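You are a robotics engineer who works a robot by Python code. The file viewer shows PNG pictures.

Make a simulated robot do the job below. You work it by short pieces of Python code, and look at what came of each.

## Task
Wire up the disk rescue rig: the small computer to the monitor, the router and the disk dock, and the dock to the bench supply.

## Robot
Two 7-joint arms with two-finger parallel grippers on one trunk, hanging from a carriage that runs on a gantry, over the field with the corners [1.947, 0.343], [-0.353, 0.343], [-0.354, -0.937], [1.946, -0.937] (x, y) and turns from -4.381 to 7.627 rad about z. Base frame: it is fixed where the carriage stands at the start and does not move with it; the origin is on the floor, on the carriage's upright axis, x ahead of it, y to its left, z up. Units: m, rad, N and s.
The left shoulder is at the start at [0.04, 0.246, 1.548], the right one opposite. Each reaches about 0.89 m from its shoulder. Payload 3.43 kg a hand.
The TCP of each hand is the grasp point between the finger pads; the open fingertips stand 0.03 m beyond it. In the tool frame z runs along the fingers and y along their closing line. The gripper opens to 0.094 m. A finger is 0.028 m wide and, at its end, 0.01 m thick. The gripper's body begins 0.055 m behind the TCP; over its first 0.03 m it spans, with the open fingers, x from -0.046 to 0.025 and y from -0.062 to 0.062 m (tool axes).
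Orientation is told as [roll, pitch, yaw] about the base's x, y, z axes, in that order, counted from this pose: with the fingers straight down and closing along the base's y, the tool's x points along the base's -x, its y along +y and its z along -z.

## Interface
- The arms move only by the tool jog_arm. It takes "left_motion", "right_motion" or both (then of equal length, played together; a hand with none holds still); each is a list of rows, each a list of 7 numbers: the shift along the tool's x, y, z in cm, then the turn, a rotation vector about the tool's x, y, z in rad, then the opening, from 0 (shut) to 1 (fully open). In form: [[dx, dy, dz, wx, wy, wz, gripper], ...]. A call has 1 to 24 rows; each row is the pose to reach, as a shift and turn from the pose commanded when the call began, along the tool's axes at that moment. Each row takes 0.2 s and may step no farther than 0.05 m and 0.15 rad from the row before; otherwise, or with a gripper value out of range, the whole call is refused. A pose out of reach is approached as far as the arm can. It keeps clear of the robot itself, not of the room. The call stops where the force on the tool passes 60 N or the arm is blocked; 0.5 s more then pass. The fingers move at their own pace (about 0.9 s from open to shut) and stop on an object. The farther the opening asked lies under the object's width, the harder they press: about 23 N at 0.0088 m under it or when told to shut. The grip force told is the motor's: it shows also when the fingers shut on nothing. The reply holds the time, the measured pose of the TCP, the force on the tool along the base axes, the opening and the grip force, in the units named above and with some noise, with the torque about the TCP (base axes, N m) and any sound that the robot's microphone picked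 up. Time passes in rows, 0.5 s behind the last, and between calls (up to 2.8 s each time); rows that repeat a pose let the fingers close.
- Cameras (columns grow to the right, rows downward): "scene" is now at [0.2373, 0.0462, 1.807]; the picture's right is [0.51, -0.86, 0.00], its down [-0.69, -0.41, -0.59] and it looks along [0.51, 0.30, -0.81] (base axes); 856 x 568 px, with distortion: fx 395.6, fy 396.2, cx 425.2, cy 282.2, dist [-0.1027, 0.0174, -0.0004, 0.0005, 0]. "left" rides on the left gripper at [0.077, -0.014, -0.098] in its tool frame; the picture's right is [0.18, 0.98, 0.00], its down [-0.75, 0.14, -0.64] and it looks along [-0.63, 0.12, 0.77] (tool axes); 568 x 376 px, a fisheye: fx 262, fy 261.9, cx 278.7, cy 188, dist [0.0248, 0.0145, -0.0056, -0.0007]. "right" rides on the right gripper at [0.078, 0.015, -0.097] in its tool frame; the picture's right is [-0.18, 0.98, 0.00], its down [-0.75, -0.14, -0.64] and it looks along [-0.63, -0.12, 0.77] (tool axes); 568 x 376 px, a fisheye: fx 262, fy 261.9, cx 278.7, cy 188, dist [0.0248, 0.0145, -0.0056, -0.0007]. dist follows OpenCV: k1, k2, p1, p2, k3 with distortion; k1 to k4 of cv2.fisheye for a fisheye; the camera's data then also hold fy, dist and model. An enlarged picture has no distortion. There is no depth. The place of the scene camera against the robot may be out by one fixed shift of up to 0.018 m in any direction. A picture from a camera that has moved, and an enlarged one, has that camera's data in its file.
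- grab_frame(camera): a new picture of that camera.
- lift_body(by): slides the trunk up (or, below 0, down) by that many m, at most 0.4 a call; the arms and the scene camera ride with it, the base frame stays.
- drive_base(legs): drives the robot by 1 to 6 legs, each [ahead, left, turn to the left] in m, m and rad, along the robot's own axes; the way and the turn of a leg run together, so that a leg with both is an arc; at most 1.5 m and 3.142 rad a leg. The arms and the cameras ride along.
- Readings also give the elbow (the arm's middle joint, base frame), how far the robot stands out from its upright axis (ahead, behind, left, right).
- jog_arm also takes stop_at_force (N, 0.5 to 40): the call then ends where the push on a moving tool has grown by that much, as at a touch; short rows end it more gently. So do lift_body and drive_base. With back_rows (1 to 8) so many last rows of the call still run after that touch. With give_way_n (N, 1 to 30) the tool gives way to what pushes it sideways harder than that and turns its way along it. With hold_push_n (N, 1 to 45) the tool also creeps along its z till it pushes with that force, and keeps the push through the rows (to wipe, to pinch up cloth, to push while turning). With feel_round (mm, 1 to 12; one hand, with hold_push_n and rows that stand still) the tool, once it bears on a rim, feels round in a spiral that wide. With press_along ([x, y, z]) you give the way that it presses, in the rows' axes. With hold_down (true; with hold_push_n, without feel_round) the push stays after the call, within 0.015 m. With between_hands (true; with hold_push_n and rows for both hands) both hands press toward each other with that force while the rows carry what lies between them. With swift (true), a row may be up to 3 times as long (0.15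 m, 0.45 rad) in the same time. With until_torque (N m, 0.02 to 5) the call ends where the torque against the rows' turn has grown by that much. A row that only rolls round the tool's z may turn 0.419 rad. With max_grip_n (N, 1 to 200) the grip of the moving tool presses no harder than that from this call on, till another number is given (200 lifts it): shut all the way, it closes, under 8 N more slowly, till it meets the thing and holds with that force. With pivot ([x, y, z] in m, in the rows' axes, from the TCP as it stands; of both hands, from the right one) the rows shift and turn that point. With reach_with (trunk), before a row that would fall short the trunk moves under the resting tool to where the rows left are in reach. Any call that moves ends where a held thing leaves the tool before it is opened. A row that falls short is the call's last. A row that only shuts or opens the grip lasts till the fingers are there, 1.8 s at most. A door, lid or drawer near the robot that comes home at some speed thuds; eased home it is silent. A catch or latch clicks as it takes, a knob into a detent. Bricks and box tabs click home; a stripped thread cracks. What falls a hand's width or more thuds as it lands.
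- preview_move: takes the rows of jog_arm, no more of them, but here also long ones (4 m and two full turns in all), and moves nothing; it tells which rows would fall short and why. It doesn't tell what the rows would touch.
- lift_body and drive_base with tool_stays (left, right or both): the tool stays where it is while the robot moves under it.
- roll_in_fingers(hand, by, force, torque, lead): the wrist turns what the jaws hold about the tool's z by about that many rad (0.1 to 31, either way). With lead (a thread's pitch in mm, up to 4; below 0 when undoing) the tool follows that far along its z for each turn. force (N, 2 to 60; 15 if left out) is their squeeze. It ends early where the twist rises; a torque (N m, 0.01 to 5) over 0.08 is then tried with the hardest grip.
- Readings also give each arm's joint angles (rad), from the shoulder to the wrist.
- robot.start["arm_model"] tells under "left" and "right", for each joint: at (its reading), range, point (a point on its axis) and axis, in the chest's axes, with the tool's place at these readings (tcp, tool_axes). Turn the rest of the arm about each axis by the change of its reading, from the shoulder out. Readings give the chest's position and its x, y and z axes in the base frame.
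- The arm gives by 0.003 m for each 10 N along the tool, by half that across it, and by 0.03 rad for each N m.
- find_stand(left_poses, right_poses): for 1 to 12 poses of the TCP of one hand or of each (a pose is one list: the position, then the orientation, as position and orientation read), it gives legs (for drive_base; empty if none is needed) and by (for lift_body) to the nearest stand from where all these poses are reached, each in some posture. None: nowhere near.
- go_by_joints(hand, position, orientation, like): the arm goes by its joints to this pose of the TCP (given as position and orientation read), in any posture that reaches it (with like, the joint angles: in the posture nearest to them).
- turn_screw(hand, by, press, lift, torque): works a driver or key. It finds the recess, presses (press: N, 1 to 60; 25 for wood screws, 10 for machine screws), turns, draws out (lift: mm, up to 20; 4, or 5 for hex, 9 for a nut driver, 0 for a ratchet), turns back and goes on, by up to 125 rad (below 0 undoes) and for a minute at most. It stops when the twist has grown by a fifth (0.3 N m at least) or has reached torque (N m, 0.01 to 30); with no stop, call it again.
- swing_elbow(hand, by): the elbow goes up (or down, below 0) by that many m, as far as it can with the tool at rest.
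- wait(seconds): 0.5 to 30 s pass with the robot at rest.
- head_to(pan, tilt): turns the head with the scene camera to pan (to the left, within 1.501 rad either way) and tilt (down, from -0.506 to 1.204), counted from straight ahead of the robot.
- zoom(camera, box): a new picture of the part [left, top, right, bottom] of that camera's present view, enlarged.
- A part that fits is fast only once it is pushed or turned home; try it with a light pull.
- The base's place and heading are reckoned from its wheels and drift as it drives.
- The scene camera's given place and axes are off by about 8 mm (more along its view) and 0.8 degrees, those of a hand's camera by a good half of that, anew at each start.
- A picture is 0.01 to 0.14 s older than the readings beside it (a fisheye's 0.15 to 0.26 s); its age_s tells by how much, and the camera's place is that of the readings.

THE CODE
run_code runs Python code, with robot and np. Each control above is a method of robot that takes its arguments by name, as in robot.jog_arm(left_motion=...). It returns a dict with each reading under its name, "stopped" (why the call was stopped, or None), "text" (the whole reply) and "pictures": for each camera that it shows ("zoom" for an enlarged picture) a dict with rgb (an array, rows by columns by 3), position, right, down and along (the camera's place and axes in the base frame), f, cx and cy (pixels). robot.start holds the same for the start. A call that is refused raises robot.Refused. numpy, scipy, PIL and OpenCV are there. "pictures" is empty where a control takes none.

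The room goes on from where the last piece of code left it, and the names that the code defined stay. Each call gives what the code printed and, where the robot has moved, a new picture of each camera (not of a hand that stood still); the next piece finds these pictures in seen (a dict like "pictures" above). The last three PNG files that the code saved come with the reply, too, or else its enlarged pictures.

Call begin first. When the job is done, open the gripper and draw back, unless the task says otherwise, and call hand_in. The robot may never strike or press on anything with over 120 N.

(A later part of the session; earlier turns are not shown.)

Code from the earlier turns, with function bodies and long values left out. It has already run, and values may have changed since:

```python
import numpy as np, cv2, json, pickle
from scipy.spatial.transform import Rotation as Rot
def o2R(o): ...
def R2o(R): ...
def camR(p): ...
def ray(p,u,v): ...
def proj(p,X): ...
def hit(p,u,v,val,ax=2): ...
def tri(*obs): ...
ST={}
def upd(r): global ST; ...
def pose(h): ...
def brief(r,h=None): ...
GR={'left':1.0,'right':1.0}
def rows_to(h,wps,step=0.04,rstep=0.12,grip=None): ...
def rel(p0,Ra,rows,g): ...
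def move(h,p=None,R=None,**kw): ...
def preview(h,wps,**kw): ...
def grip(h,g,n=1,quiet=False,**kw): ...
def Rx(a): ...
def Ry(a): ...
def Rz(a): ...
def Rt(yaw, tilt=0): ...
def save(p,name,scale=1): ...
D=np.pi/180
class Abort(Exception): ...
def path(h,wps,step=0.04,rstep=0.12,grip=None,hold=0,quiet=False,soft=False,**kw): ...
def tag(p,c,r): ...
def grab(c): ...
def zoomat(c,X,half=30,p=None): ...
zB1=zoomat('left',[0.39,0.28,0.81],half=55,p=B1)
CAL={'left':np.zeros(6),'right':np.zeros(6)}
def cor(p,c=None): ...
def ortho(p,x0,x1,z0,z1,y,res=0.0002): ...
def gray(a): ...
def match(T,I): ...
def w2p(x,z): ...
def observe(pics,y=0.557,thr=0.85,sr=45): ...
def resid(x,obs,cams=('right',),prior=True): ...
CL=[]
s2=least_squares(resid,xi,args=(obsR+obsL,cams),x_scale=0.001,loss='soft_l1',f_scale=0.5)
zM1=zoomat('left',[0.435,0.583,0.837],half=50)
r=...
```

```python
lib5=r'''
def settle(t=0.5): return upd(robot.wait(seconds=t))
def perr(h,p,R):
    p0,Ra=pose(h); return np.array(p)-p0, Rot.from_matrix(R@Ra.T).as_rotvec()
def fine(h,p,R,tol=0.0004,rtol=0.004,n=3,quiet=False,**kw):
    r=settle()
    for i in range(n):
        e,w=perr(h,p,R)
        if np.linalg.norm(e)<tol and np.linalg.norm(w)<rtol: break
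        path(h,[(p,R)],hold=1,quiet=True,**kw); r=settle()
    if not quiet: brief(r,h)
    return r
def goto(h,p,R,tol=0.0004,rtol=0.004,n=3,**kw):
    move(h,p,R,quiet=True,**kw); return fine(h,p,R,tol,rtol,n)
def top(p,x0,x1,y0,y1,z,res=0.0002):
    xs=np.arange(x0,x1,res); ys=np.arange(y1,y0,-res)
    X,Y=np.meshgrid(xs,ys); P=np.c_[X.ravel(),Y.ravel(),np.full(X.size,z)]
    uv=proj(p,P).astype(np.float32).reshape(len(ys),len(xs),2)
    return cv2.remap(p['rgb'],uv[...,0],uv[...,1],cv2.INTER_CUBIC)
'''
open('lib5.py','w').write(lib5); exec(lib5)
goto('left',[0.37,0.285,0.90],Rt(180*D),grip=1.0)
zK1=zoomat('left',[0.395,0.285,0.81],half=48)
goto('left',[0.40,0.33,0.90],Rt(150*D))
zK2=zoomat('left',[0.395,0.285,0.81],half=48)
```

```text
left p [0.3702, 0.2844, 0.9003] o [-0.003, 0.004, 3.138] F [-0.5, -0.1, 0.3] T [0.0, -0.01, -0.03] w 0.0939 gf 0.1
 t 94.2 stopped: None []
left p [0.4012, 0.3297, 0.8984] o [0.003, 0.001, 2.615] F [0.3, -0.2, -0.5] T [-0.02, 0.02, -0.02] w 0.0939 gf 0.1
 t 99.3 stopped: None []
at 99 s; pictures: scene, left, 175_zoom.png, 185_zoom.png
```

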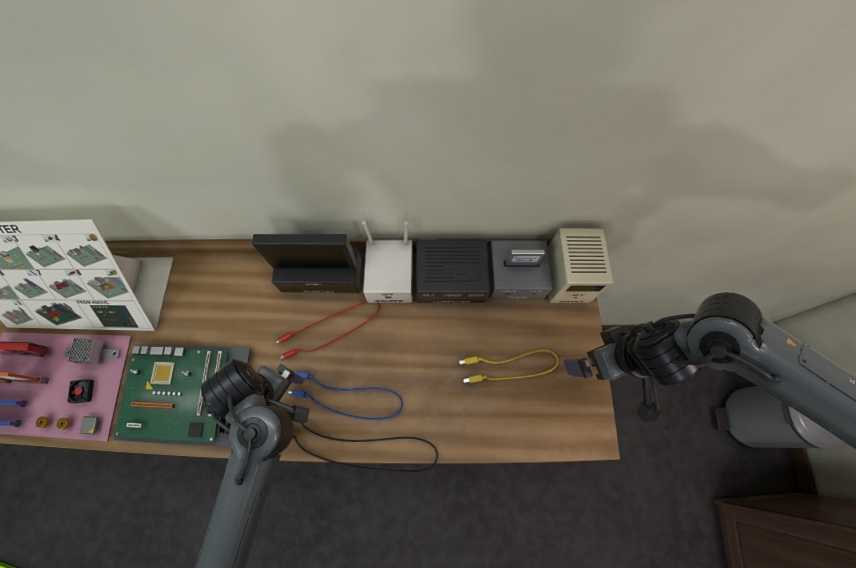

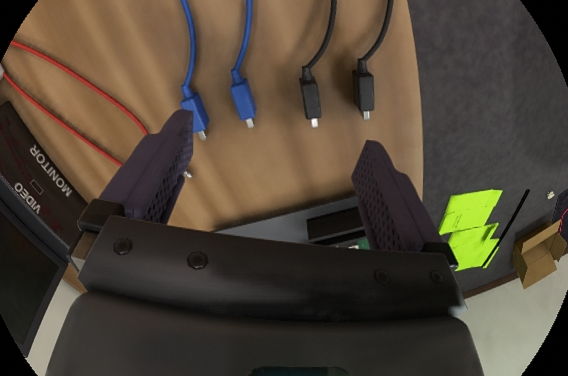

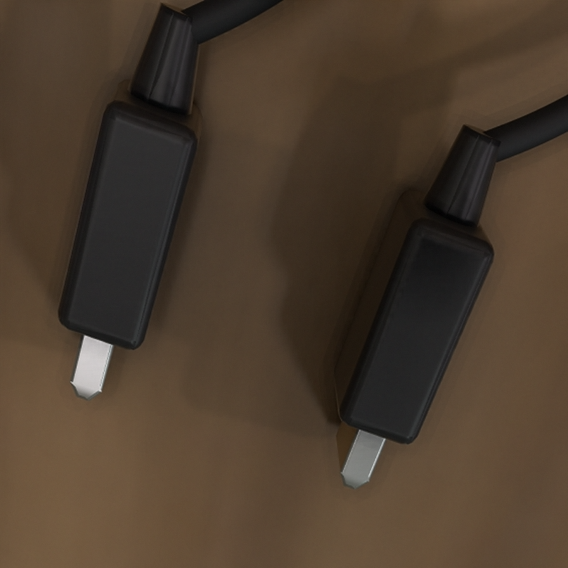

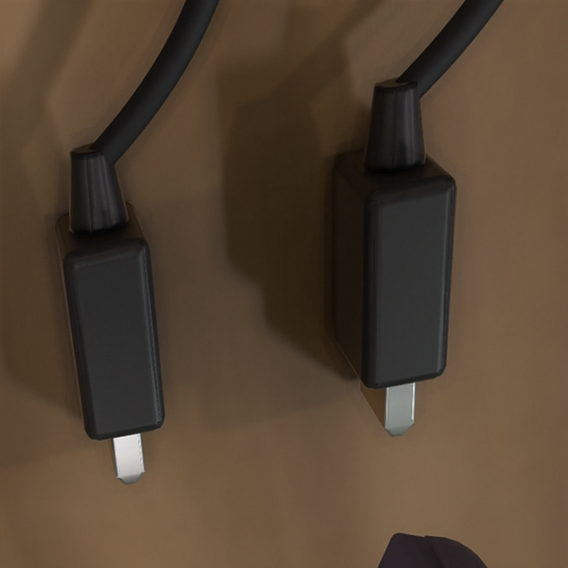

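```python
a=cor(zK1);b=cor(zK2)
P1=[tri((a,*u),(b,*v)) for u,v in [((107,106),(63,255)),((196,128),(149,243)),((58,322),(87,437)),((139,349),(164,428)),((87,399),(130,483)),((177,8),(87,149))]]
P2=[tri((a,*u),(b,*v)) for u,v in [((413,224),(368,195)),((493,249),(456,181)),((340,418),(364,385)),((412,443),(445,373)),((355,488),(397,436)),((482,131),(395,84))]]
for q in P1+P2: print(q)
for P in (P1,P2):
    X=np.array([q[0] for q in P]); c=X[:4].mean(0); d=(X[2]+X[3]-X[0]-X[1])/2
    print(c,np.linalg.norm(d),np.arctan2(d[1],d[0])/D,np.linalg.norm(X[0]-X[1]),np.linalg.norm(X[2]-X[3]))
```

```text
(array([0.411 , 0.3094, 0.8137]), [0.0012, 0.0012])
(array([0.4126, 0.2988, 0.8253]), [0.0012, 0.0012])
(array([0.3864, 0.3132, 0.8164]), [0.0014, 0.0014])
(array([0.3868, 0.3025, 0.822 ]), [0.0015, 0.0015])
(array([0.377 , 0.309 , 0.8158]), [0.0017, 0.0017])
(array([0.4215, 0.3028, 0.8106]), [0.0013, 0.0013])
(array([0.4056, 0.2712, 0.8164]), [0.001, 0.001])
(array([0.4061, 0.2622, 0.8231]), [0.001, 0.001])
(array([0.3815, 0.2752, 0.8184]), [0.0013, 0.0013])
(array([0.3813, 0.2655, 0.8219]), [0.0011, 0.0011])
(array([0.3726, 0.2716, 0.8188]), [0.0016, 0.0016])
(array([0.416 , 0.2652, 0.8122]), [0.0012, 0.0012])
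[0.3992 0.306  0.8194] 0.0254436840520142 171.48181826389697 0.015835796747116493 0.01207885584064297
[0.3936 0.2685 0.8199] 0.024721964593083425 171.38964234146238 0.011146836244844275 0.010314821386397088
at 99 s; pictures: none, as the robot has not moved
```

```python
for u,v in [((107,106),(63,255)),((87,399),(130,483)),((355,488),(397,436)),((482,131),(395,84))]:
    print(tri((zK1,*u),(zK2,*v)))
for w,z in CL+[(zK1,zK1),(zK2,zK2)]:
    print(w['tR'].T@(w['position']-w['tp']), w['tR'].T@w['along'], w['tR'].T@w['right'],z['age_s'],w['position'])
```

```text
(array([0.4186, 0.3098, 0.828 ]), [0.0007, 0.0007])
(array([0.3852, 0.3091, 0.8293]), [0.0002, 0.0002])
(array([0.3804, 0.2721, 0.8308]), [0.0002, 0.0002])
(array([0.4237, 0.2663, 0.8255]), [0.0007, 0.0007])
[ 0.0782 -0.0142 -0.0959] [-0.6307  0.118   0.767 ] [0.1846 0.9827 0.0007] 0.225 [0.5728 0.3739 0.9548]
[ 0.0783 -0.0145 -0.0963] [-0.6308  0.119   0.7668] [0.1861 0.9825 0.0006] 0.22 [0.6646 0.3608 0.9454]
[ 0.0774 -0.0141 -0.0978] [-0.6319  0.1179  0.7661] [0.184  0.9829 0.0006] 0.238 [0.7426 0.3609 0.9446]
[ 0.0768 -0.0146 -0.0974] [-0.6323  0.1169  0.7658] [0.1845 0.9828 0.0024] 0.227 [0.8045 0.3362 0.9153]
[ 0.0774 -0.0128 -0.0962] [-0.6333  0.1188  0.7647] [ 0.1841  0.983  -0.0002] 0.209 [0.7619 0.3869 0.9877]
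[ 0.0772 -0.0133 -0.0956] [-0.6313  0.1188  0.7664] [ 0.1837  0.983  -0.0009] 0.227 [0.7032 0.396  1.0211]
[ 0.077  -0.0144 -0.0967] [-0.63    0.1158  0.7679] [0.1833 0.9831 0.0022] 0.229 [0.5784 0.3933 0.9135]
[ 0.0758 -0.0128 -0.097 ] [-0.6309  0.117   0.7669] [0.1835 0.983  0.0009] 0.231 [0.7216 0.2943 0.9296]
[ 0.0761 -0.0142 -0.0953] [-0.6305  0.1185  0.7671] [ 0.1847  0.9828 -0.    ] 0.216 [0.446  0.298  0.9959]
[ 0.0748 -0.0153 -0.0978] [-0.6307  0.1191  0.7667] [ 0.1846  0.9828 -0.0008] 0.237 [0.4736 0.3057 0.9962]
at 99 s; pictures: none, as the robot has not moved
```

```python
def jog(h,d=(0,0,0),w=(0,0,0),n=1,hold=0,g=None,Rcmd=None,**kw):
    # world-frame relative shift d (m) and rotation w about the TCP
    Ra=pose(h)[1] if Rcmd is None else Rcmd
    g=GR[h] if g is None else g; GR[h]=g
    dl=Ra.T@np.array(d,float)*100; wl=Ra.T@np.array(w,float)
    rows=[[*(float(x) for x in dl*(i/n)),*(float(x) for x in wl*(i/n)),float(g)] for i in range(1,n+1)]; rows+=[rows[-1]]*hold
    return upd(robot.jog_arm(**{h+'_motion':rows},**kw))
log=[]
box=None
for i,d in enumerate([(0,0,0)]+[(0,0.0005,0)]*4+[(0,-0.0005,0)]*4+[(0,0.003,0),(0,-0.003,0)]):
    jog('left',d); settle()
    z=tag(robot.zoom(camera='left',box=[290,45,390,145])['pictures']['zoom'],'left',None); log.append(z)
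T=gray(log[0]['rgb'])[330:460,330:470]
p0=log[0]; 
m,u0,v0=match(T,gray(p0['rgb'])); X0=hit(p0,u0,v0,0.82)
for z in log:
    m,u,v=match(T,gray(z['rgb'])); q=dict(p0); X=hit(q,u,v,0.82)
    print(np.round((z['tp']-p0['tp'])*1000,1),np.round((z['position']-p0['position'])*1000,1),'visual',np.round((X0-X)*1000,2)[:2],'est pos',np.round((hit(z,u,v,0.82)-X0)*1000,2)[:2],round(m,2),np.round(Rot.from_matrix(z['tR']@p0['tR'].T).as_rotvec()*1000,1),np.round(Rot.from_matrix(camR(z)@camR(p0).T).as_rotvec()*1000,1))
save(log[0],'l0.png')
```

```text
[0. 0. 0.] [0. 0. 0.] visual [0. 0.] est pos [0. 0.] 1.0 [0. 0. 0.] [-0.  0. -0.]
[0. 0. 0.] [0. 0. 0.] visual [-0.03 -0.  ] est pos [0.03 0.02] 1.0 [0. 0. 0.] [0.1 0.  0. ]
[-0.3  0.6  0.9] [ 1.  -0.4  0.3] visual [-0.5  -0.25] est pos [1.1  0.37] 1.0 [0. 0. 0.] [ 2.4  1.  -1.7]
[-0.3  2.1  0.7] [ 2.  -0.7  0.2] visual [-0.53  0.82] est pos [ 2.47 -1.18] 1.0 [0. 0. 0.] [ 1.  -0.5 -2. ]
[-1.2  3.   1.6] [0.1 3.  0.1] visual [-1.56  1.79] est pos [1.37 1.58] 1.0 [0. 0. 0.] [ 1.4  0.9 -1.6]
[-1.3  3.   1.5] [-0.4  1.4 -1. ] visual [-1.04  0.97] est pos [1.37 0.93] 1.0 [0. 0. 0.] [ 1.8 -0.6  0.9]
[-1.3  3.1  1.6] [-0.5  1.5 -1. ] visual [-1.03  1.03] est pos [1.25 1.  ] 1.0 [0. 0. 0.] [ 1.9 -0.5  0.9]
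[ 0.3  1.9 -0.9] [ 0.5  1.3 -0.7] visual [-0.01  1.07] est pos [0.36 0.72] 1.0 [0. 0. 0.] [2.1 2.5 0.3]
[-0.5  1.1  0.2] [ 0.5 -1.2  0.3] visual [-0.04 -1.06] est pos [ 0.28 -0.08] 1.0 [0. 0. 0.] [ 0.   0.3 -1.4]
[1.  4.3 0.7] [ 2.   2.8 -1.2] visual [0.86 3.22] est pos [1.76 0.27] 1.0 [0. 0. 0.] [ 1.7  0.  -1. ]
[1.8 0.2 0.9] [ 1.3  0.  -0.8] visual [ 0.79 -0.12] est pos [1.07 0.78] 1.0 [0. 0. 0.] [ 2.  -0.5 -0.9]
at 110 s; pictures: scene, l0.png
```

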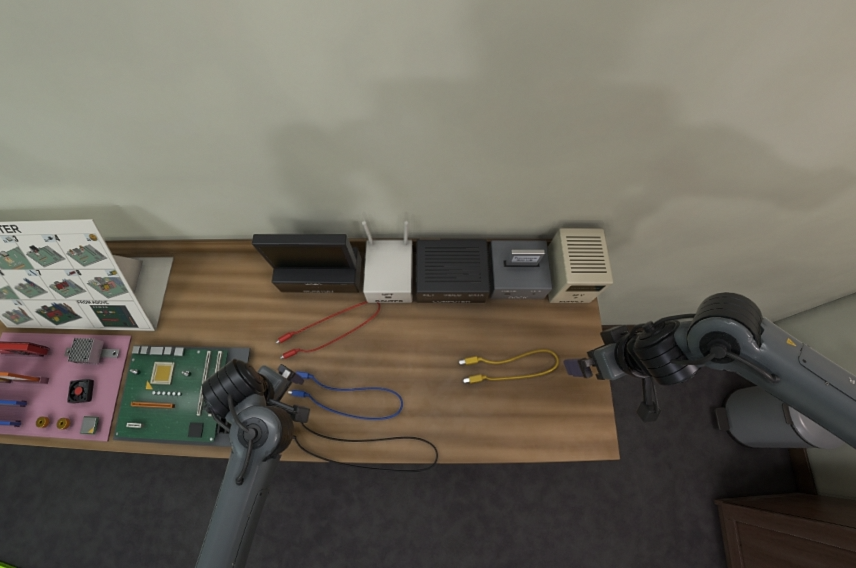

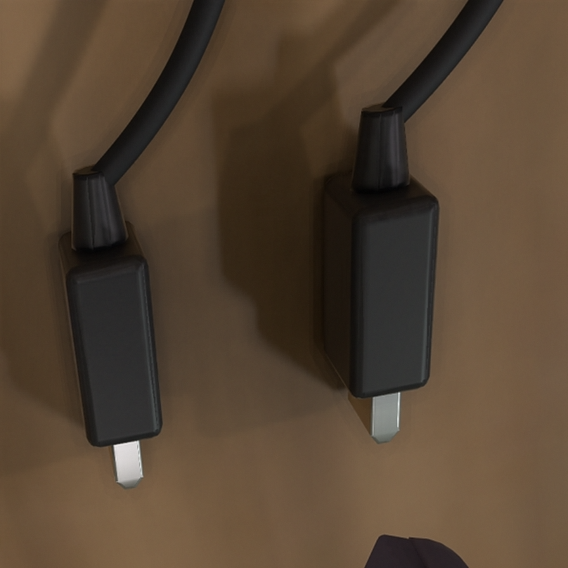

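```python
def plug_from_corners(p,uvs,z):
    X=np.array([hit(cor(p),u,v,z) for u,v in uvs]); c=X.mean(0); d=(X[2]+X[3]-X[0]-X[1])/2
    print('c',c,'len %.4f yaw %.1f w %.4f %.4f'%(np.linalg.norm(d),np.arctan2(d[1],d[0])/D,np.linalg.norm(X[0]-X[1]),np.linalg.norm(X[2]-X[3])))
    return c,np.arctan2(d[1],d[0])
plug_from_corners(zK1,[(107,106),(196,128),(58,322),(139,349)],0.818)
plug_from_corners(zK2,[(63,255),(149,243),(87,437),(164,428)],0.818)
plug_from_corners(zK1,[(413,224),(493,249),(340,418),(412,443)],0.818)
plug_from_corners(zK2,[(368,195),(456,181),(364,385),(445,373)],0.818)
plug_from_corners(zB1,[(443,446),(389,430),(478,338),(420,319)],0.818)
goto('left',[0.398,0.3055,0.865],Rt(171.5*D),grip=0.28,n=1,hold=2)
z=zoomat('left',[0.398,0.3055,0.82],half=60)
```

```text
c [0.3993 0.3046 0.818 ] len 0.0255 yaw 171.7 w 0.0103 0.0106
c [0.3982 0.3071 0.818 ] len 0.0257 yaw 170.8 w 0.0111 0.0109
c [0.3933 0.2671 0.818 ] len 0.0250 yaw 171.8 w 0.0104 0.0104
c [0.3924 0.2691 0.818 ] len 0.0252 yaw 171.2 w 0.0107 0.0109
c [0.3975 0.3072 0.818 ] len 0.0246 yaw 172.2 w 0.0106 0.0105
left p [0.3984, 0.3059, 0.8643] o [0.002, -0.002, 2.995] F [-0.3, 0.5, -0.4] T [0.01, -0.01, 0.02] w 0.0266 gf 0.0
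 t 112.4 stopped: None []
at 112 s; pictures: scene, left, 226_zoom.png
```

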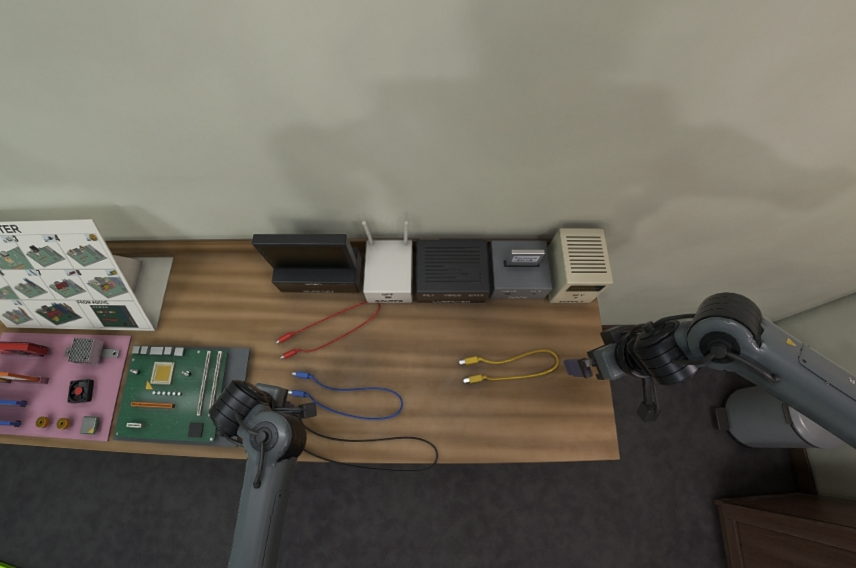

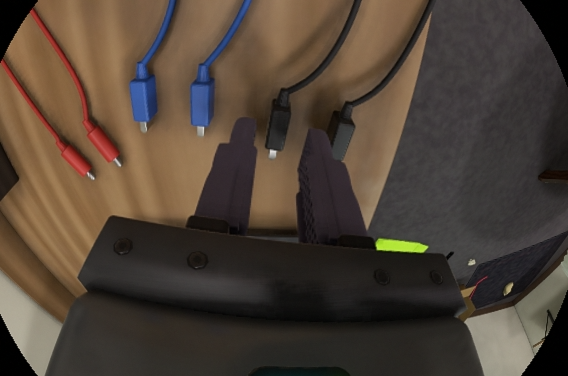

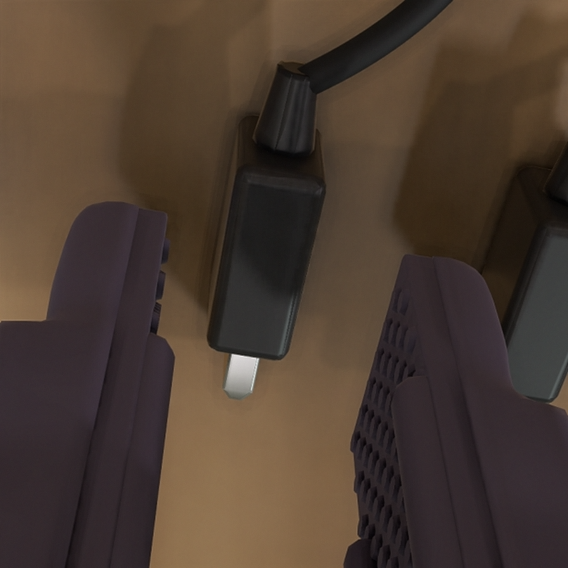

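```python
c,yw=plug_from_corners(z,[(236,170),(327,183),(208,347),(288,360)],0.818)
goto('left',[c[0],c[1],0.8395],Rt(171.5*D),n=1,step=0.01)
grip('left',0.0,n=2)
z=zoomat('left',[0.398,0.3055,0.82],half=60)
r=jog('left',(0,0,0.05),n=4,hold=1); brief(r,'left')
z=zoomat('left',np.array(ST['left_position'])-[0,0,0.03],half=60)
```

```text
c [0.4003 0.307  0.818 ] len 0.0252 yaw 171.9 w 0.0110 0.0109
left p [0.4002, 0.3073, 0.8398] o [-0.004, 0.003, 2.996] F [0.0, -0.2, 0.1] T [-0.02, 0.0, -0.02] w 0.0266 gf 0.0
 t 114.9 stopped: None []
left p [0.4002, 0.3072, 0.8397] o [-0.004, 0.003, 2.985] F [-0.1, 0.0, 0.0] T [-0.02, -0.01, -0.01] w 0.0111 gf 22.2
 t 115.9 stopped: None ["left joints allow a turn about the tool's z of: [6.283, 0.0]"]
left p [0.4017, 0.306, 0.8898] o [-0.004, 0.005, 2.985] F [-0.9, 0.2, -0.8] T [0.01, 0.03, -0.01] w 0.0111 gf 23.2
 t 117.2 stopped: None ["left joints allow a turn about the tool's z of: [4.887, -2.618]"]
at 117 s; pictures: scene, left, 234_zoom.png, 237_zoom.png
```

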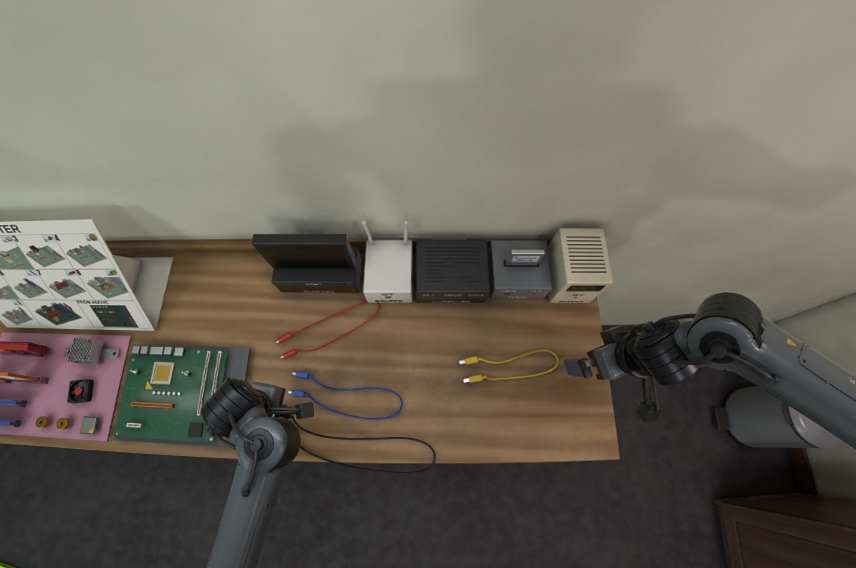

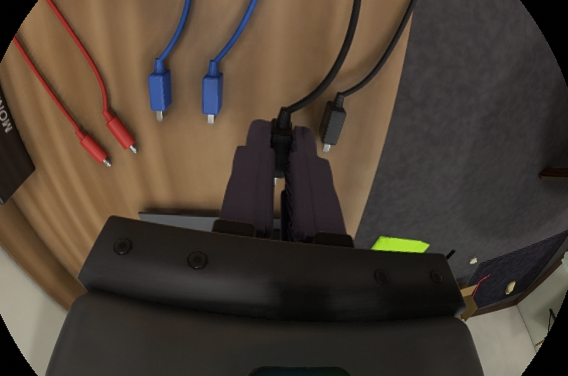

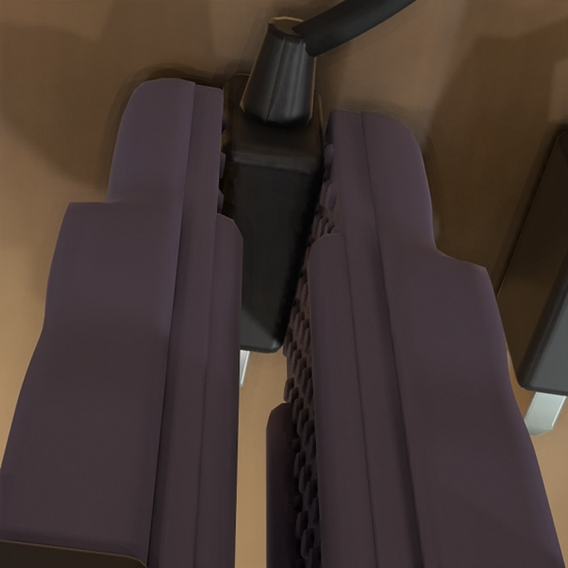

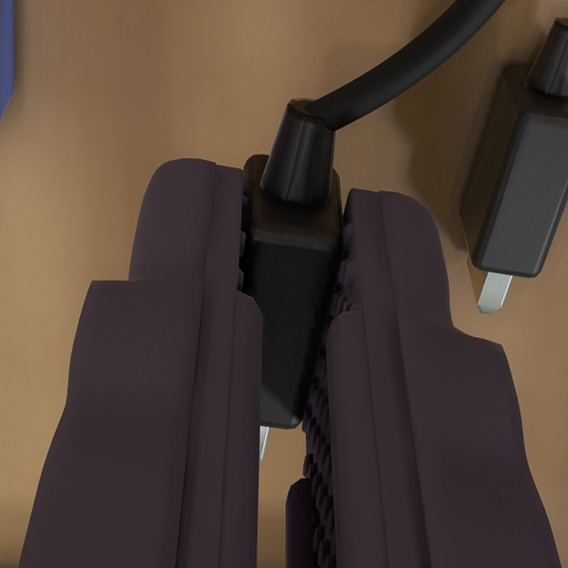

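```python
r=path('left',[([0.50,0.36,0.90],Rt(140*D)),([0.65,0.45,0.89],Rt(90*D))],step=0.025,rstep=0.1,hold=1)
zz=zoomat('scene',[0.55,0.33,0.8],half=80)
print(ST['left_joint angles'])
Rroll=Ry(-55*D)@Rt(90*D); print(Rroll[:,2])
preview('left',[([0.66,0.45,0.87],Rroll),([0.66,0.45,0.832],Rroll),([0.62,0.45,0.835],Rroll)])
```

```text
left p [0.6494, 0.4514, 0.8874] o [0.007, 0.0, 1.575] F [0.6, -0.6, -0.2] T [-0.05, 0.0, 0.03] w 0.0111 gf 23.3
 t 120.8 stopped: None ["left joints allow a turn about the tool's z of: [4.712, -1.571]"]
[0.115, -0.054, -0.628, 1.482, 0.478, -1.614, 0.154]
[ 0.8192  0.     -0.5736]
every row is in reach
at 121 s; pictures: scene, left, 241_zoom.png
```

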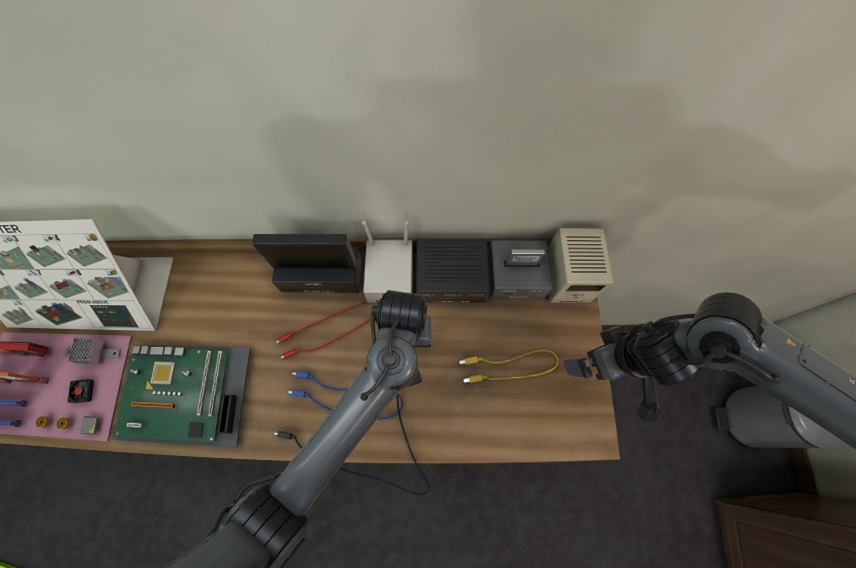

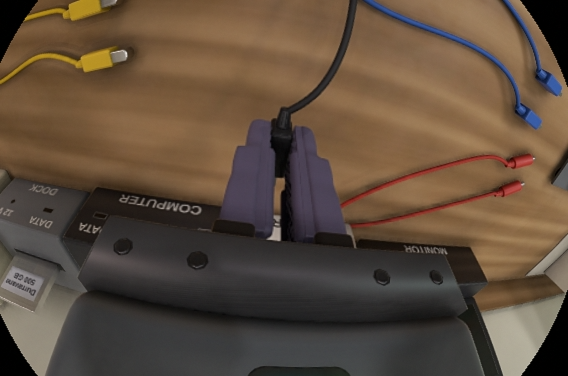

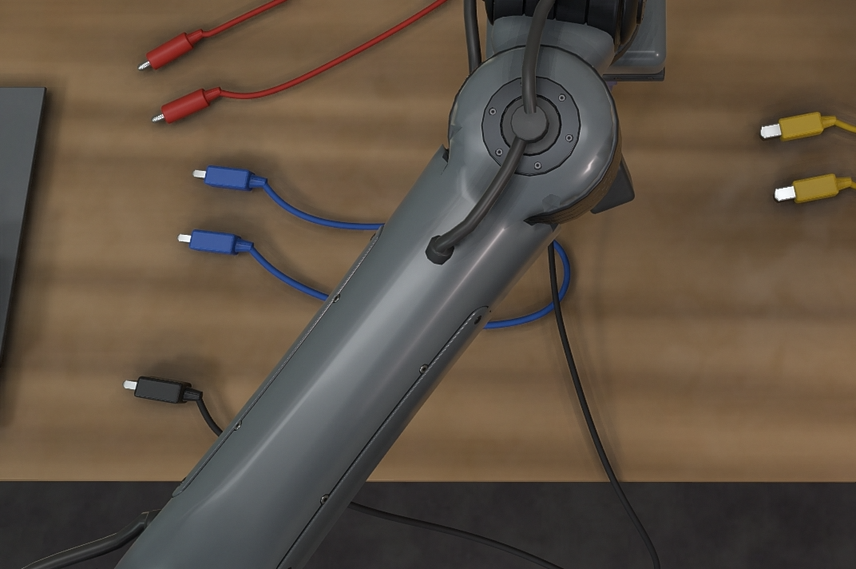

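```python
r=move('left',[0.65,0.45,0.875],Rroll,rstep=0.08,hold=1)
goto('left',[0.65,0.45,0.845],Rroll,n=1,step=0.01)
print(ST['left_joint angles'],ST['left_elbow'])
z=zoomat('left',np.array(ST['left_position'])+Rroll[:,2]*0.03,half=60)
```

```text
left p [0.6503, 0.4513, 0.8873] o [-0.127, 0.016, 1.574] F [-0.1, -0.5, 0.1] T [0.02, 0.0, -0.01] w 0.0111 gf 23.0
 t 123.9 stopped: stopped in row 4 (left hand): the arm was blocked (arm near the robot's body); the commanded pose is now the measured one ["left joints allow a turn about the tool's z of: [4.538, -0.175]", 'stops so far: 1', "stopped in row 4 (left hand): the arm was blocked (arm near the robot's body); the commanded pose is now the measured one"]
Traceback (most recent call last):
  File "code28", line 2, in <module>
    r=move('left',[0.65,0.45,0.875],Rroll,rstep=0.08,hold=1)
Abort: short/stopped
at 124 s; pictures: scene, left
```

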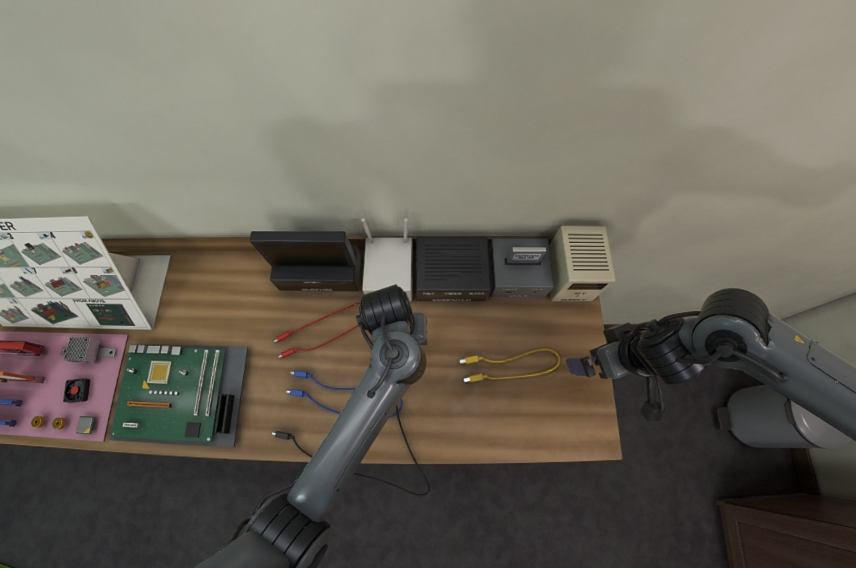

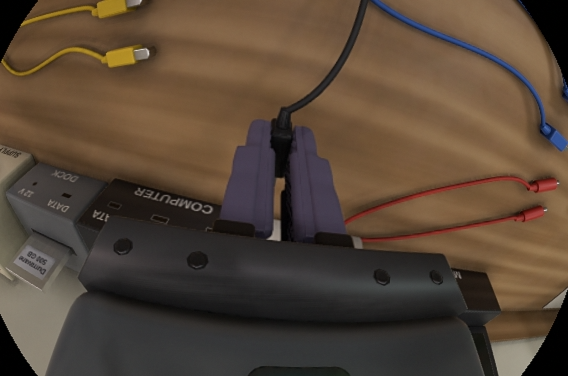

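```python
print(ST['left_joint angles'],ST['left_elbow'],ST['chest position'])
r=upd(robot.swing_elbow(hand='left',by=0.05)); brief(r,'left')
print(ST['left_joint angles'],ST['left_elbow'],ST['chest position'])
preview('left',[([0.65,0.45,0.875],Rroll),([0.65,0.45,0.832],Rroll),([0.61,0.45,0.835],Rroll)])
```

```text
[0.08, -0.157, -0.517, 1.496, 0.813, -1.602, -0.284] [0.5033, 0.1344, 1.0855] [0.6815, 0.0416, 1.416]
left p [0.6505, 0.4526, 0.8865] o [-0.127, 0.014, 1.574] F [0.4, 0.3, -0.1] T [0.0, 0.01, -0.02] w 0.0111 gf 22.9
 t 127.2 stopped: None ['left hand out of reach, approached as far as the arm can: row 1', 'stops so far: 1']
[0.051, -0.141, -0.475, 1.536, 0.534, -1.604, -0.049] [0.4983, 0.1262, 1.0807] [0.6817, 0.0419, 1.4156]
every row is in reach
at 127 s; pictures: scene
```

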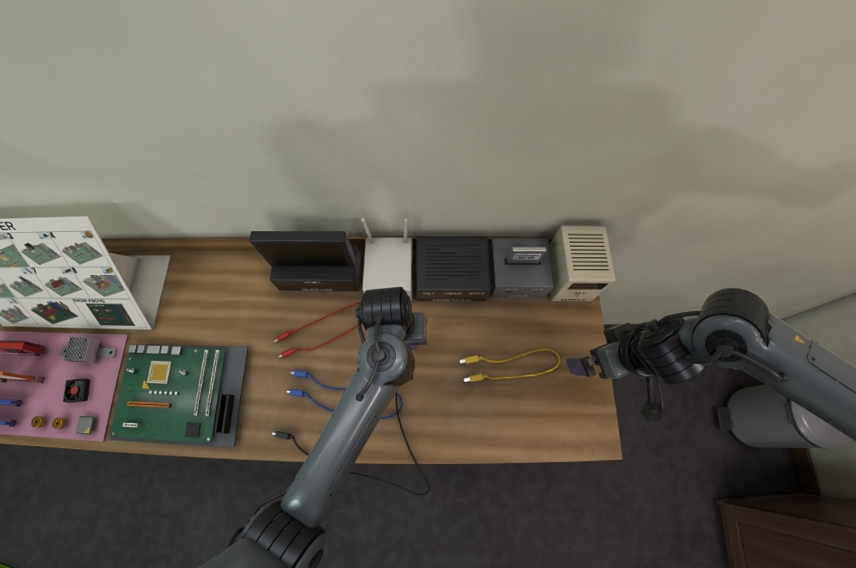

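```python
lib6=r'''
from scipy.optimize import least_squares
AM=robot.start['arm_model']
def fk(h,q,chest=None):
    m=AM[h]; R=np.eye(3); t=np.zeros(3); pts=[]
    for i in range(7):
        a=np.array(m['axis'][i]); a=a/np.linalg.norm(a); c=np.array(m['point'][i]); pts.append(R@c+t)
        Ri=Rot.from_rotvec(a*(q[i]-m['at'][i])).as_matrix()
        t=t+R@(c-Ri@c); R=R@Ri
    p=R@np.array(m['tcp'])+t; Rr=R@np.array(m['tool_axes']).T
    cp,cR=chest if chest is not None else (np.array(ST['chest position']),np.array(ST['chest axes']).T)
    return cp+cR@p, cR@Rr, np.array([cp+cR@x for x in pts])
def ik(h,p,R,q2=None,q0=None,chest=None):
    rg=np.array(AM[h]['range']); q0=np.array(ST[h+'_joint angles']) if q0 is None else np.array(q0)
    q0=np.clip(q0,rg[:,0]+0.03,rg[:,1]-0.03)
    def f(q):
        a,b,_=fk(h,q,chest); e=list((a-p)*10)+list(Rot.from_matrix(b@R.T).as_rotvec()*2)
        if q2 is not None: e.append((q[1]-q2)*0.1)
        return np.r_[e,(q-q0)*0.003]
    s=least_squares(f,q0,bounds=(rg[:,0]+0.02,rg[:,1]-0.02))
    return s.x,float(np.linalg.norm(s.fun[:6]))
'''
open('lib6.py','w').write(lib6); exec(lib6)
for h in('left','right'):
    a,b,pts=fk(h,ST[h+'_joint angles']); print(a,ST[h+'_position'],R2o(b),ST[h+'_orientation'],pts[3],ST[h+'_elbow'])
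for q2 in (0,0.2,0.4,0.6,0.8):
  for nm,p,R in [('now',*pose('left')),('roll',[0.65,0.45,0.835],Rroll),('ins',[0.745,0.54,0.865],Rt(90*D,5*D))]:
    q,e=ik('left',np.array(p),R,q2); print(q2,nm,q,round(e,4),fk('left',q)[2][3])
```

```text
[0.6487 0.4535 0.8869] [0.6505, 0.4526, 0.8865] [-0.1267  0.0137  1.5768] [-0.127, 0.014, 1.574] [0.4969 0.126  1.084 ] [0.4983, 0.1262, 1.0807]
[1.0001 0.4031 0.9791] [1.0001, 0.4014, 0.9784] [ 0.0046 -0.1754  1.9174] [0.003, -0.175, 1.917] [1.2357 0.1874 1.3157] [1.2343, 0.1865, 1.3166]
0 now [ 0.0318 -0.1379 -0.4312  1.5555  0.2864 -1.6028  0.1497] 0.0006 [0.4947 0.1202 1.0829]
0 roll [ 0.2105 -0.0008  0.0616  0.9526 -1.3477 -0.5914  1.0745] 0.0 [0.4332 0.1822 1.0908]
0 ins [ 0.6948 -0.1629 -0.8535  0.7478 -0.9017 -1.1185  1.6542] 0.0009 [0.5126 0.3086 1.1749]
0.2 now [ 0.0311 -0.1374 -0.4288  1.5565  0.2714 -1.6028  0.1621] 0.0016 [0.4944 0.12   1.0828]
0.2 roll [ 0.255   0.198  -0.3607  1.0268 -1.1976 -0.2342  1.2922] 0.0 [0.379  0.1934 1.0995]
0.2 ins [ 0.7182 -0.1615 -0.8919  0.7308 -0.9335 -1.0815  1.7064] 0.002 [0.5128 0.3135 1.1797]
0.4 now [ 0.0309 -0.137  -0.4285  1.5569  0.2673 -1.6028  0.1659] 0.0025 [0.4943 0.1199 1.0828]
0.4 roll [ 0.3908  0.3957 -0.8487  1.1263 -0.9342  0.0911  1.5753] 0.0 [0.3258 0.2221 1.1261]
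0.4 ins [ 0.7255 -0.1607 -0.905   0.7265 -0.9431 -1.0691  1.7231] 0.0032 [0.5128 0.315  1.1812]
0.6 now [ 0.0309 -0.1366 -0.4287  1.5571  0.2654 -1.6029  0.168 ] 0.0034 [0.4942 0.1199 1.0828]
0.6 roll [ 0.7136  0.5334 -1.5653  1.2379 -0.4203  0.3511  2.0338] 0.0003 [0.2892 0.2818 1.1832]
0.6 ins [ 0.7294 -0.16   -0.9126  0.7247 -0.9484 -1.0621  1.7327] 0.0043 [0.5127 0.3158 1.182 ]
0.8 now [ 0.0309 -0.1362 -0.4291  1.5573  0.2645 -1.6029  0.1694] 0.0043 [0.494  0.1199 1.0828]
0.8 roll [ 0.7392  0.5348 -1.6166  1.2434 -0.3792  0.3605  2.068 ] 0.0011 [0.2887 0.2864 1.1875]
0.8 ins [ 0.732  -0.1593 -0.9179  0.7239 -0.9521 -1.0571  1.7394] 0.0055 [0.5126 0.3163 1.1825]
at 127 s; pictures: none, as the robot has not moved
```

```python
cR=np.array(ST['chest axes']).T
for cx,cy,cz in [(0.68,0.04,1.53),(0.68,0.12,1.53),(0.68,0.2,1.53),(0.8,0.15,1.53)]:
  print('chest',cx,cy,cz)
  for nm,p,R in [('stage',[0.65,0.45,0.84],Rt(90*D)),('roll',[0.65,0.45,0.835],Rroll),('ins',[0.745,0.54,0.865],Rt(90*D,5*D)),('mon',[0.435,0.565,0.865],Rt(90*D,10*D)),('pick',[0.393,0.268,0.84],Rt(171*D))]:
    q,e=ik('left',np.array(p),R,0.1,q0=[0.3,0.1,-0.3,1.0,0,-1.0,0],chest=(np.array([cx,cy,cz]),cR)); print('  ',nm,np.round(q,2),round(e,4))
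```

```text
chest 0.68 0.04 1.53
   stage [ 0.5   0.02 -1.02  0.74 -0.72 -0.87  1.54] 0.0005
   roll [ 0.51 -0.09  0.95  0.05 -0.39 -0.97 -0.45] 0.0009
   ins [ 0.65 -0.38 -0.59  0.21 -0.05 -0.83  0.72] 0.16
   mon [ 0.32  0.1  -0.16  0.88 -0.22 -0.99  0.32] 0.0
   pick [-0.46  0.1   0.06  1.58 -0.26 -1.11  1.63] 0.0
chest 0.68 0.12 1.53
   stage [ 0.14  0.09 -0.8   1.14 -0.41 -1.15  1.16] 0.0
   roll [ 0.25  0.1  -0.36  0.54 -1.05 -0.09  0.85] 0.0
   ins [ 0.5  -0.17 -1.01  0.66 -0.48 -0.97  1.4 ] 0.0018
   mon [ 0.03  0.1  -0.11  1.23 -0.18 -1.08  0.27] 0.0
   pick [-0.66  0.1   0.06  1.68 -0.22 -1.01  1.61] 0.0
chest 0.68 0.2 1.53
   stage [-0.13  0.1  -0.78  1.36  0.06 -1.2   0.73] 0.0
   roll [-0.05  0.1  -0.2   0.89 -1.07 -0.26  0.82] 0.0
   ins [ 0.38 -0.03 -1.15  1.   -0.56 -1.07  1.64] 0.0006
   mon [-0.21  0.1  -0.09  1.47 -0.13 -1.08  0.23] 0.0
   pick [-0.84  0.1   0.06  1.73 -0.17 -0.88  1.58] 0.0
chest 0.8 0.15 1.53
   stage [-0.2   0.1  -0.36  1.42 -0.05 -1.19  0.42] 0.0
   roll [ 0.16  0.1   0.46  0.48 -1.29 -0.69  0.41] 0.0
   ins [ 0.15  0.09 -0.69  1.19 -0.29 -1.17  0.95] 0.0
   mon [-0.03  0.1   0.26  1.26 -0.31 -1.07  0.03] 0.0
   pick [-0.64  0.1   0.44  1.57 -0.58 -0.93  1.58] 0.0
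at 127 s; pictures: none, as the robot has not moved
```

```python
r=upd(robot.lift_body(by=0.11,tool_stays='left')); brief(r); print(ST['left_joint angles'],ST['chest position'])
if not r['stopped']:
    r=upd(robot.drive_base(legs=[[0.11,-0.06,0]],tool_stays='left')); brief(r); print(ST['left_joint angles'],ST['chest position'],ST['robot x, y, heading'])
```

```text
left p [0.6504, 0.4527, 0.8864] o [-0.129, 0.013, 1.574] F [-0.2, 0.4, -0.1] T [-0.03, -0.01, -0.01] w 0.0111 gf 23.0
right p [1.0016, 0.402, 1.0005] o [0.004, -0.174, 1.917] F [-0.1, -0.7, 0.2] T [-0.03, -0.01, 0.0] w 0.0939 gf 0.0
 t 128.2 stopped: None ['left hand out of reach, approached as far as the arm can: row 1', 'stops so far: 1']
[0.042, -0.171, -0.435, 1.477, 0.51, -1.541, -0.068] [0.6818, 0.0406, 1.4361]
left p [0.6483, 0.4484, 0.8871] o [-0.128, 0.016, 1.575] F [-0.1, 0.2, -0.4] T [0.0, 0.02, -0.02] w 0.0111 gf 22.9
right p [1.0593, 0.5072, 0.9993] o [0.005, -0.174, 1.919] F [-0.1, 0.4, -0.8] T [-0.01, -0.02, -0.01] w 0.0939 gf 0.1
 t 131.3 stopped: None ['stops so far: 1']
[-0.29, -0.009, -0.454, 1.854, 0.534, -1.552, -0.101] [0.74, 0.1483, 1.4368] [0.7405, 0.1488, 1.572]
at 131 s; pictures: scene, right, left
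```

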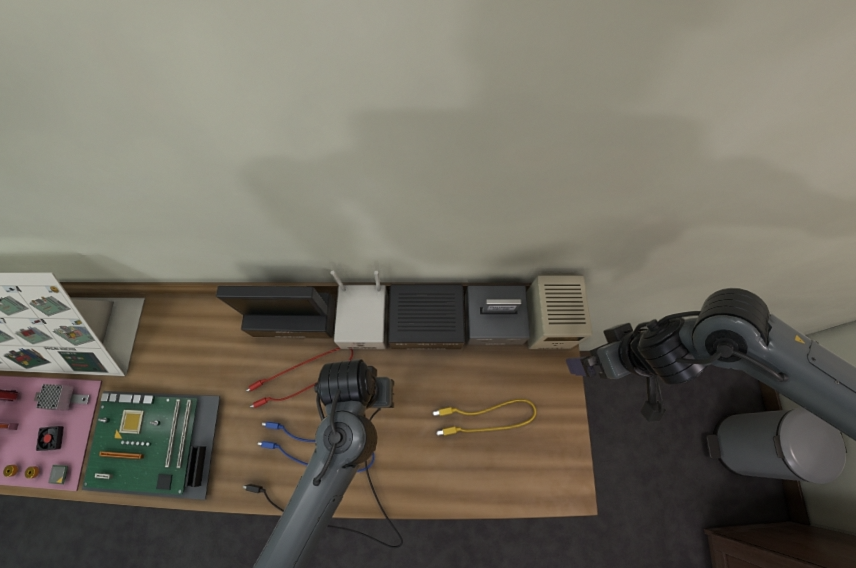

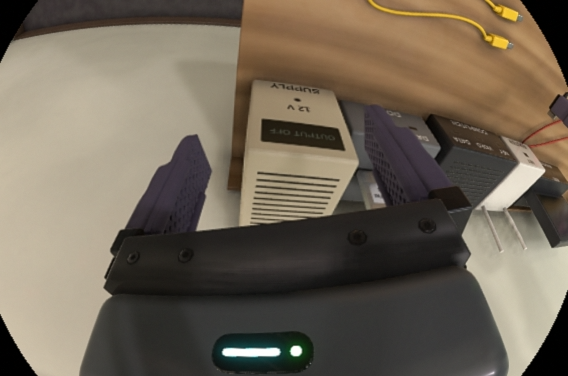

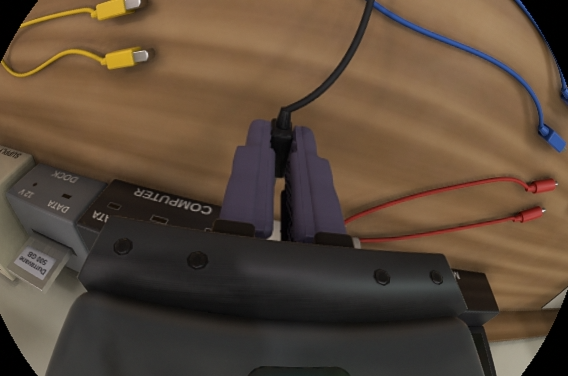

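```python
r=upd(robot.lift_body(by=0.105)); brief(r); print(ST['chest position'],ST['trunk travel left (down, up)'])
preview('right',[([1.03,0.36,1.0],Rt(120*D,10*D))])
preview('left',[([0.65,0.45,0.93],Ry(-30*D)@Rt(90*D)),([0.65,0.45,0.875],Rroll),([0.65,0.45,0.832],Rroll),([0.61,0.45,0.835],Rroll)])
```

```text
left p [0.6481, 0.451, 0.9923] o [-0.129, 0.014, 1.574] F [0.8, 0.3, -0.2] T [0.01, 0.0, 0.05] w 0.0111 gf 22.7
right p [1.0588, 0.5088, 1.1045] o [0.003, -0.174, 1.919] F [0.4, -0.9, 0.2] T [0.0, 0.01, -0.02] w 0.0939 gf 0.1
 t 133.1 stopped: None ['stops so far: 1']
[0.7402, 0.1484, 1.5406] [-0.774, 0.007]
every row is in reach
every row is in reach
at 133 s; pictures: scene, right, left
```

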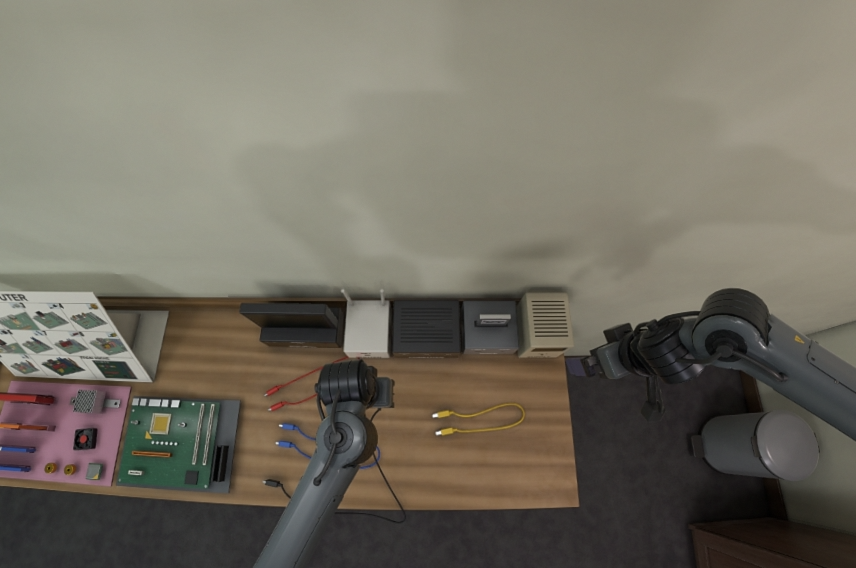

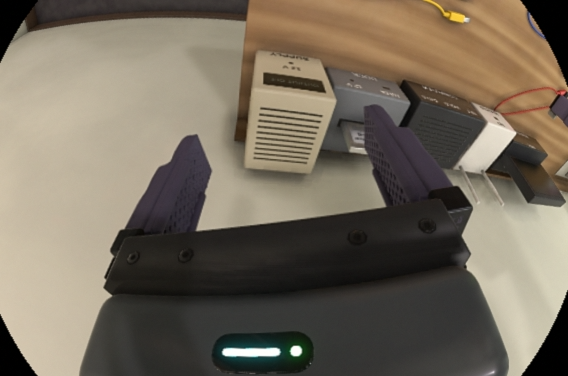

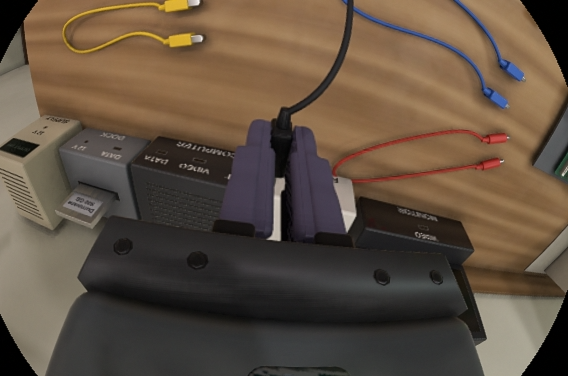

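```python
r=path('right',[([1.03,0.38,1.02],Rt(120*D,10*D)),([0.84,0.38,0.91],Rt(150*D,20*D))])
print(ST['right_joint angles'],ST['right_elbow'])
r=path('left',[([0.65,0.45,0.93],Ry(-25*D)@Rt(90*D)),([0.65,0.45,0.875],Rroll)],rstep=0.08,hold=1)
goto('left',[0.65,0.45,0.847],Rroll,n=1,step=0.01)
print(ST['left_joint angles'],ST['left_elbow'])
tip=np.array(ST['left_position'])+Rroll[:,2]*0.03
z=zoomat('left',tip,half=70); z=zoomat('right',tip,half=45)
```

```text
right p [0.839, 0.3794, 0.9097] o [0.001, -0.351, 2.62] F [0.0, 0.1, -1.2] T [0.0, 0.04, -0.02] w 0.0939 gf 0.1
 t 135.6 stopped: None ["right joints allow a turn about the tool's z of: [3.84, -4.363]", 'stops so far: 1']
[0.393, 0.738, -1.588, 1.785, -0.251, -0.721, 0.794] [1.1874, 0.2949, 1.2895]
left p [0.6497, 0.4478, 0.8758] o [-0.953, -0.003, 1.566] F [0.5, 0.5, -0.4] T [-0.01, -0.02, 0.02] w 0.0111 gf 22.8
 t 140.3 stopped: None ["left joints allow a turn about the tool's z of: [5.585, -2.618]", 'stops so far: 1']
left p [0.6483, 0.4494, 0.8485] o [-0.966, -0.003, 1.568] F [-0.5, 0.6, 0.0] T [0.02, 0.01, 0.01] w 0.0111 gf 23.4
 t 142.8 stopped: None ['stops so far: 1']
[0.129, 0.133, -0.045, 0.632, -1.204, -0.3, 0.703] [0.4485, 0.2616, 1.211]
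at 143 s; pictures: scene, right, left, 263_zoom.png, 265_zoom.png
```

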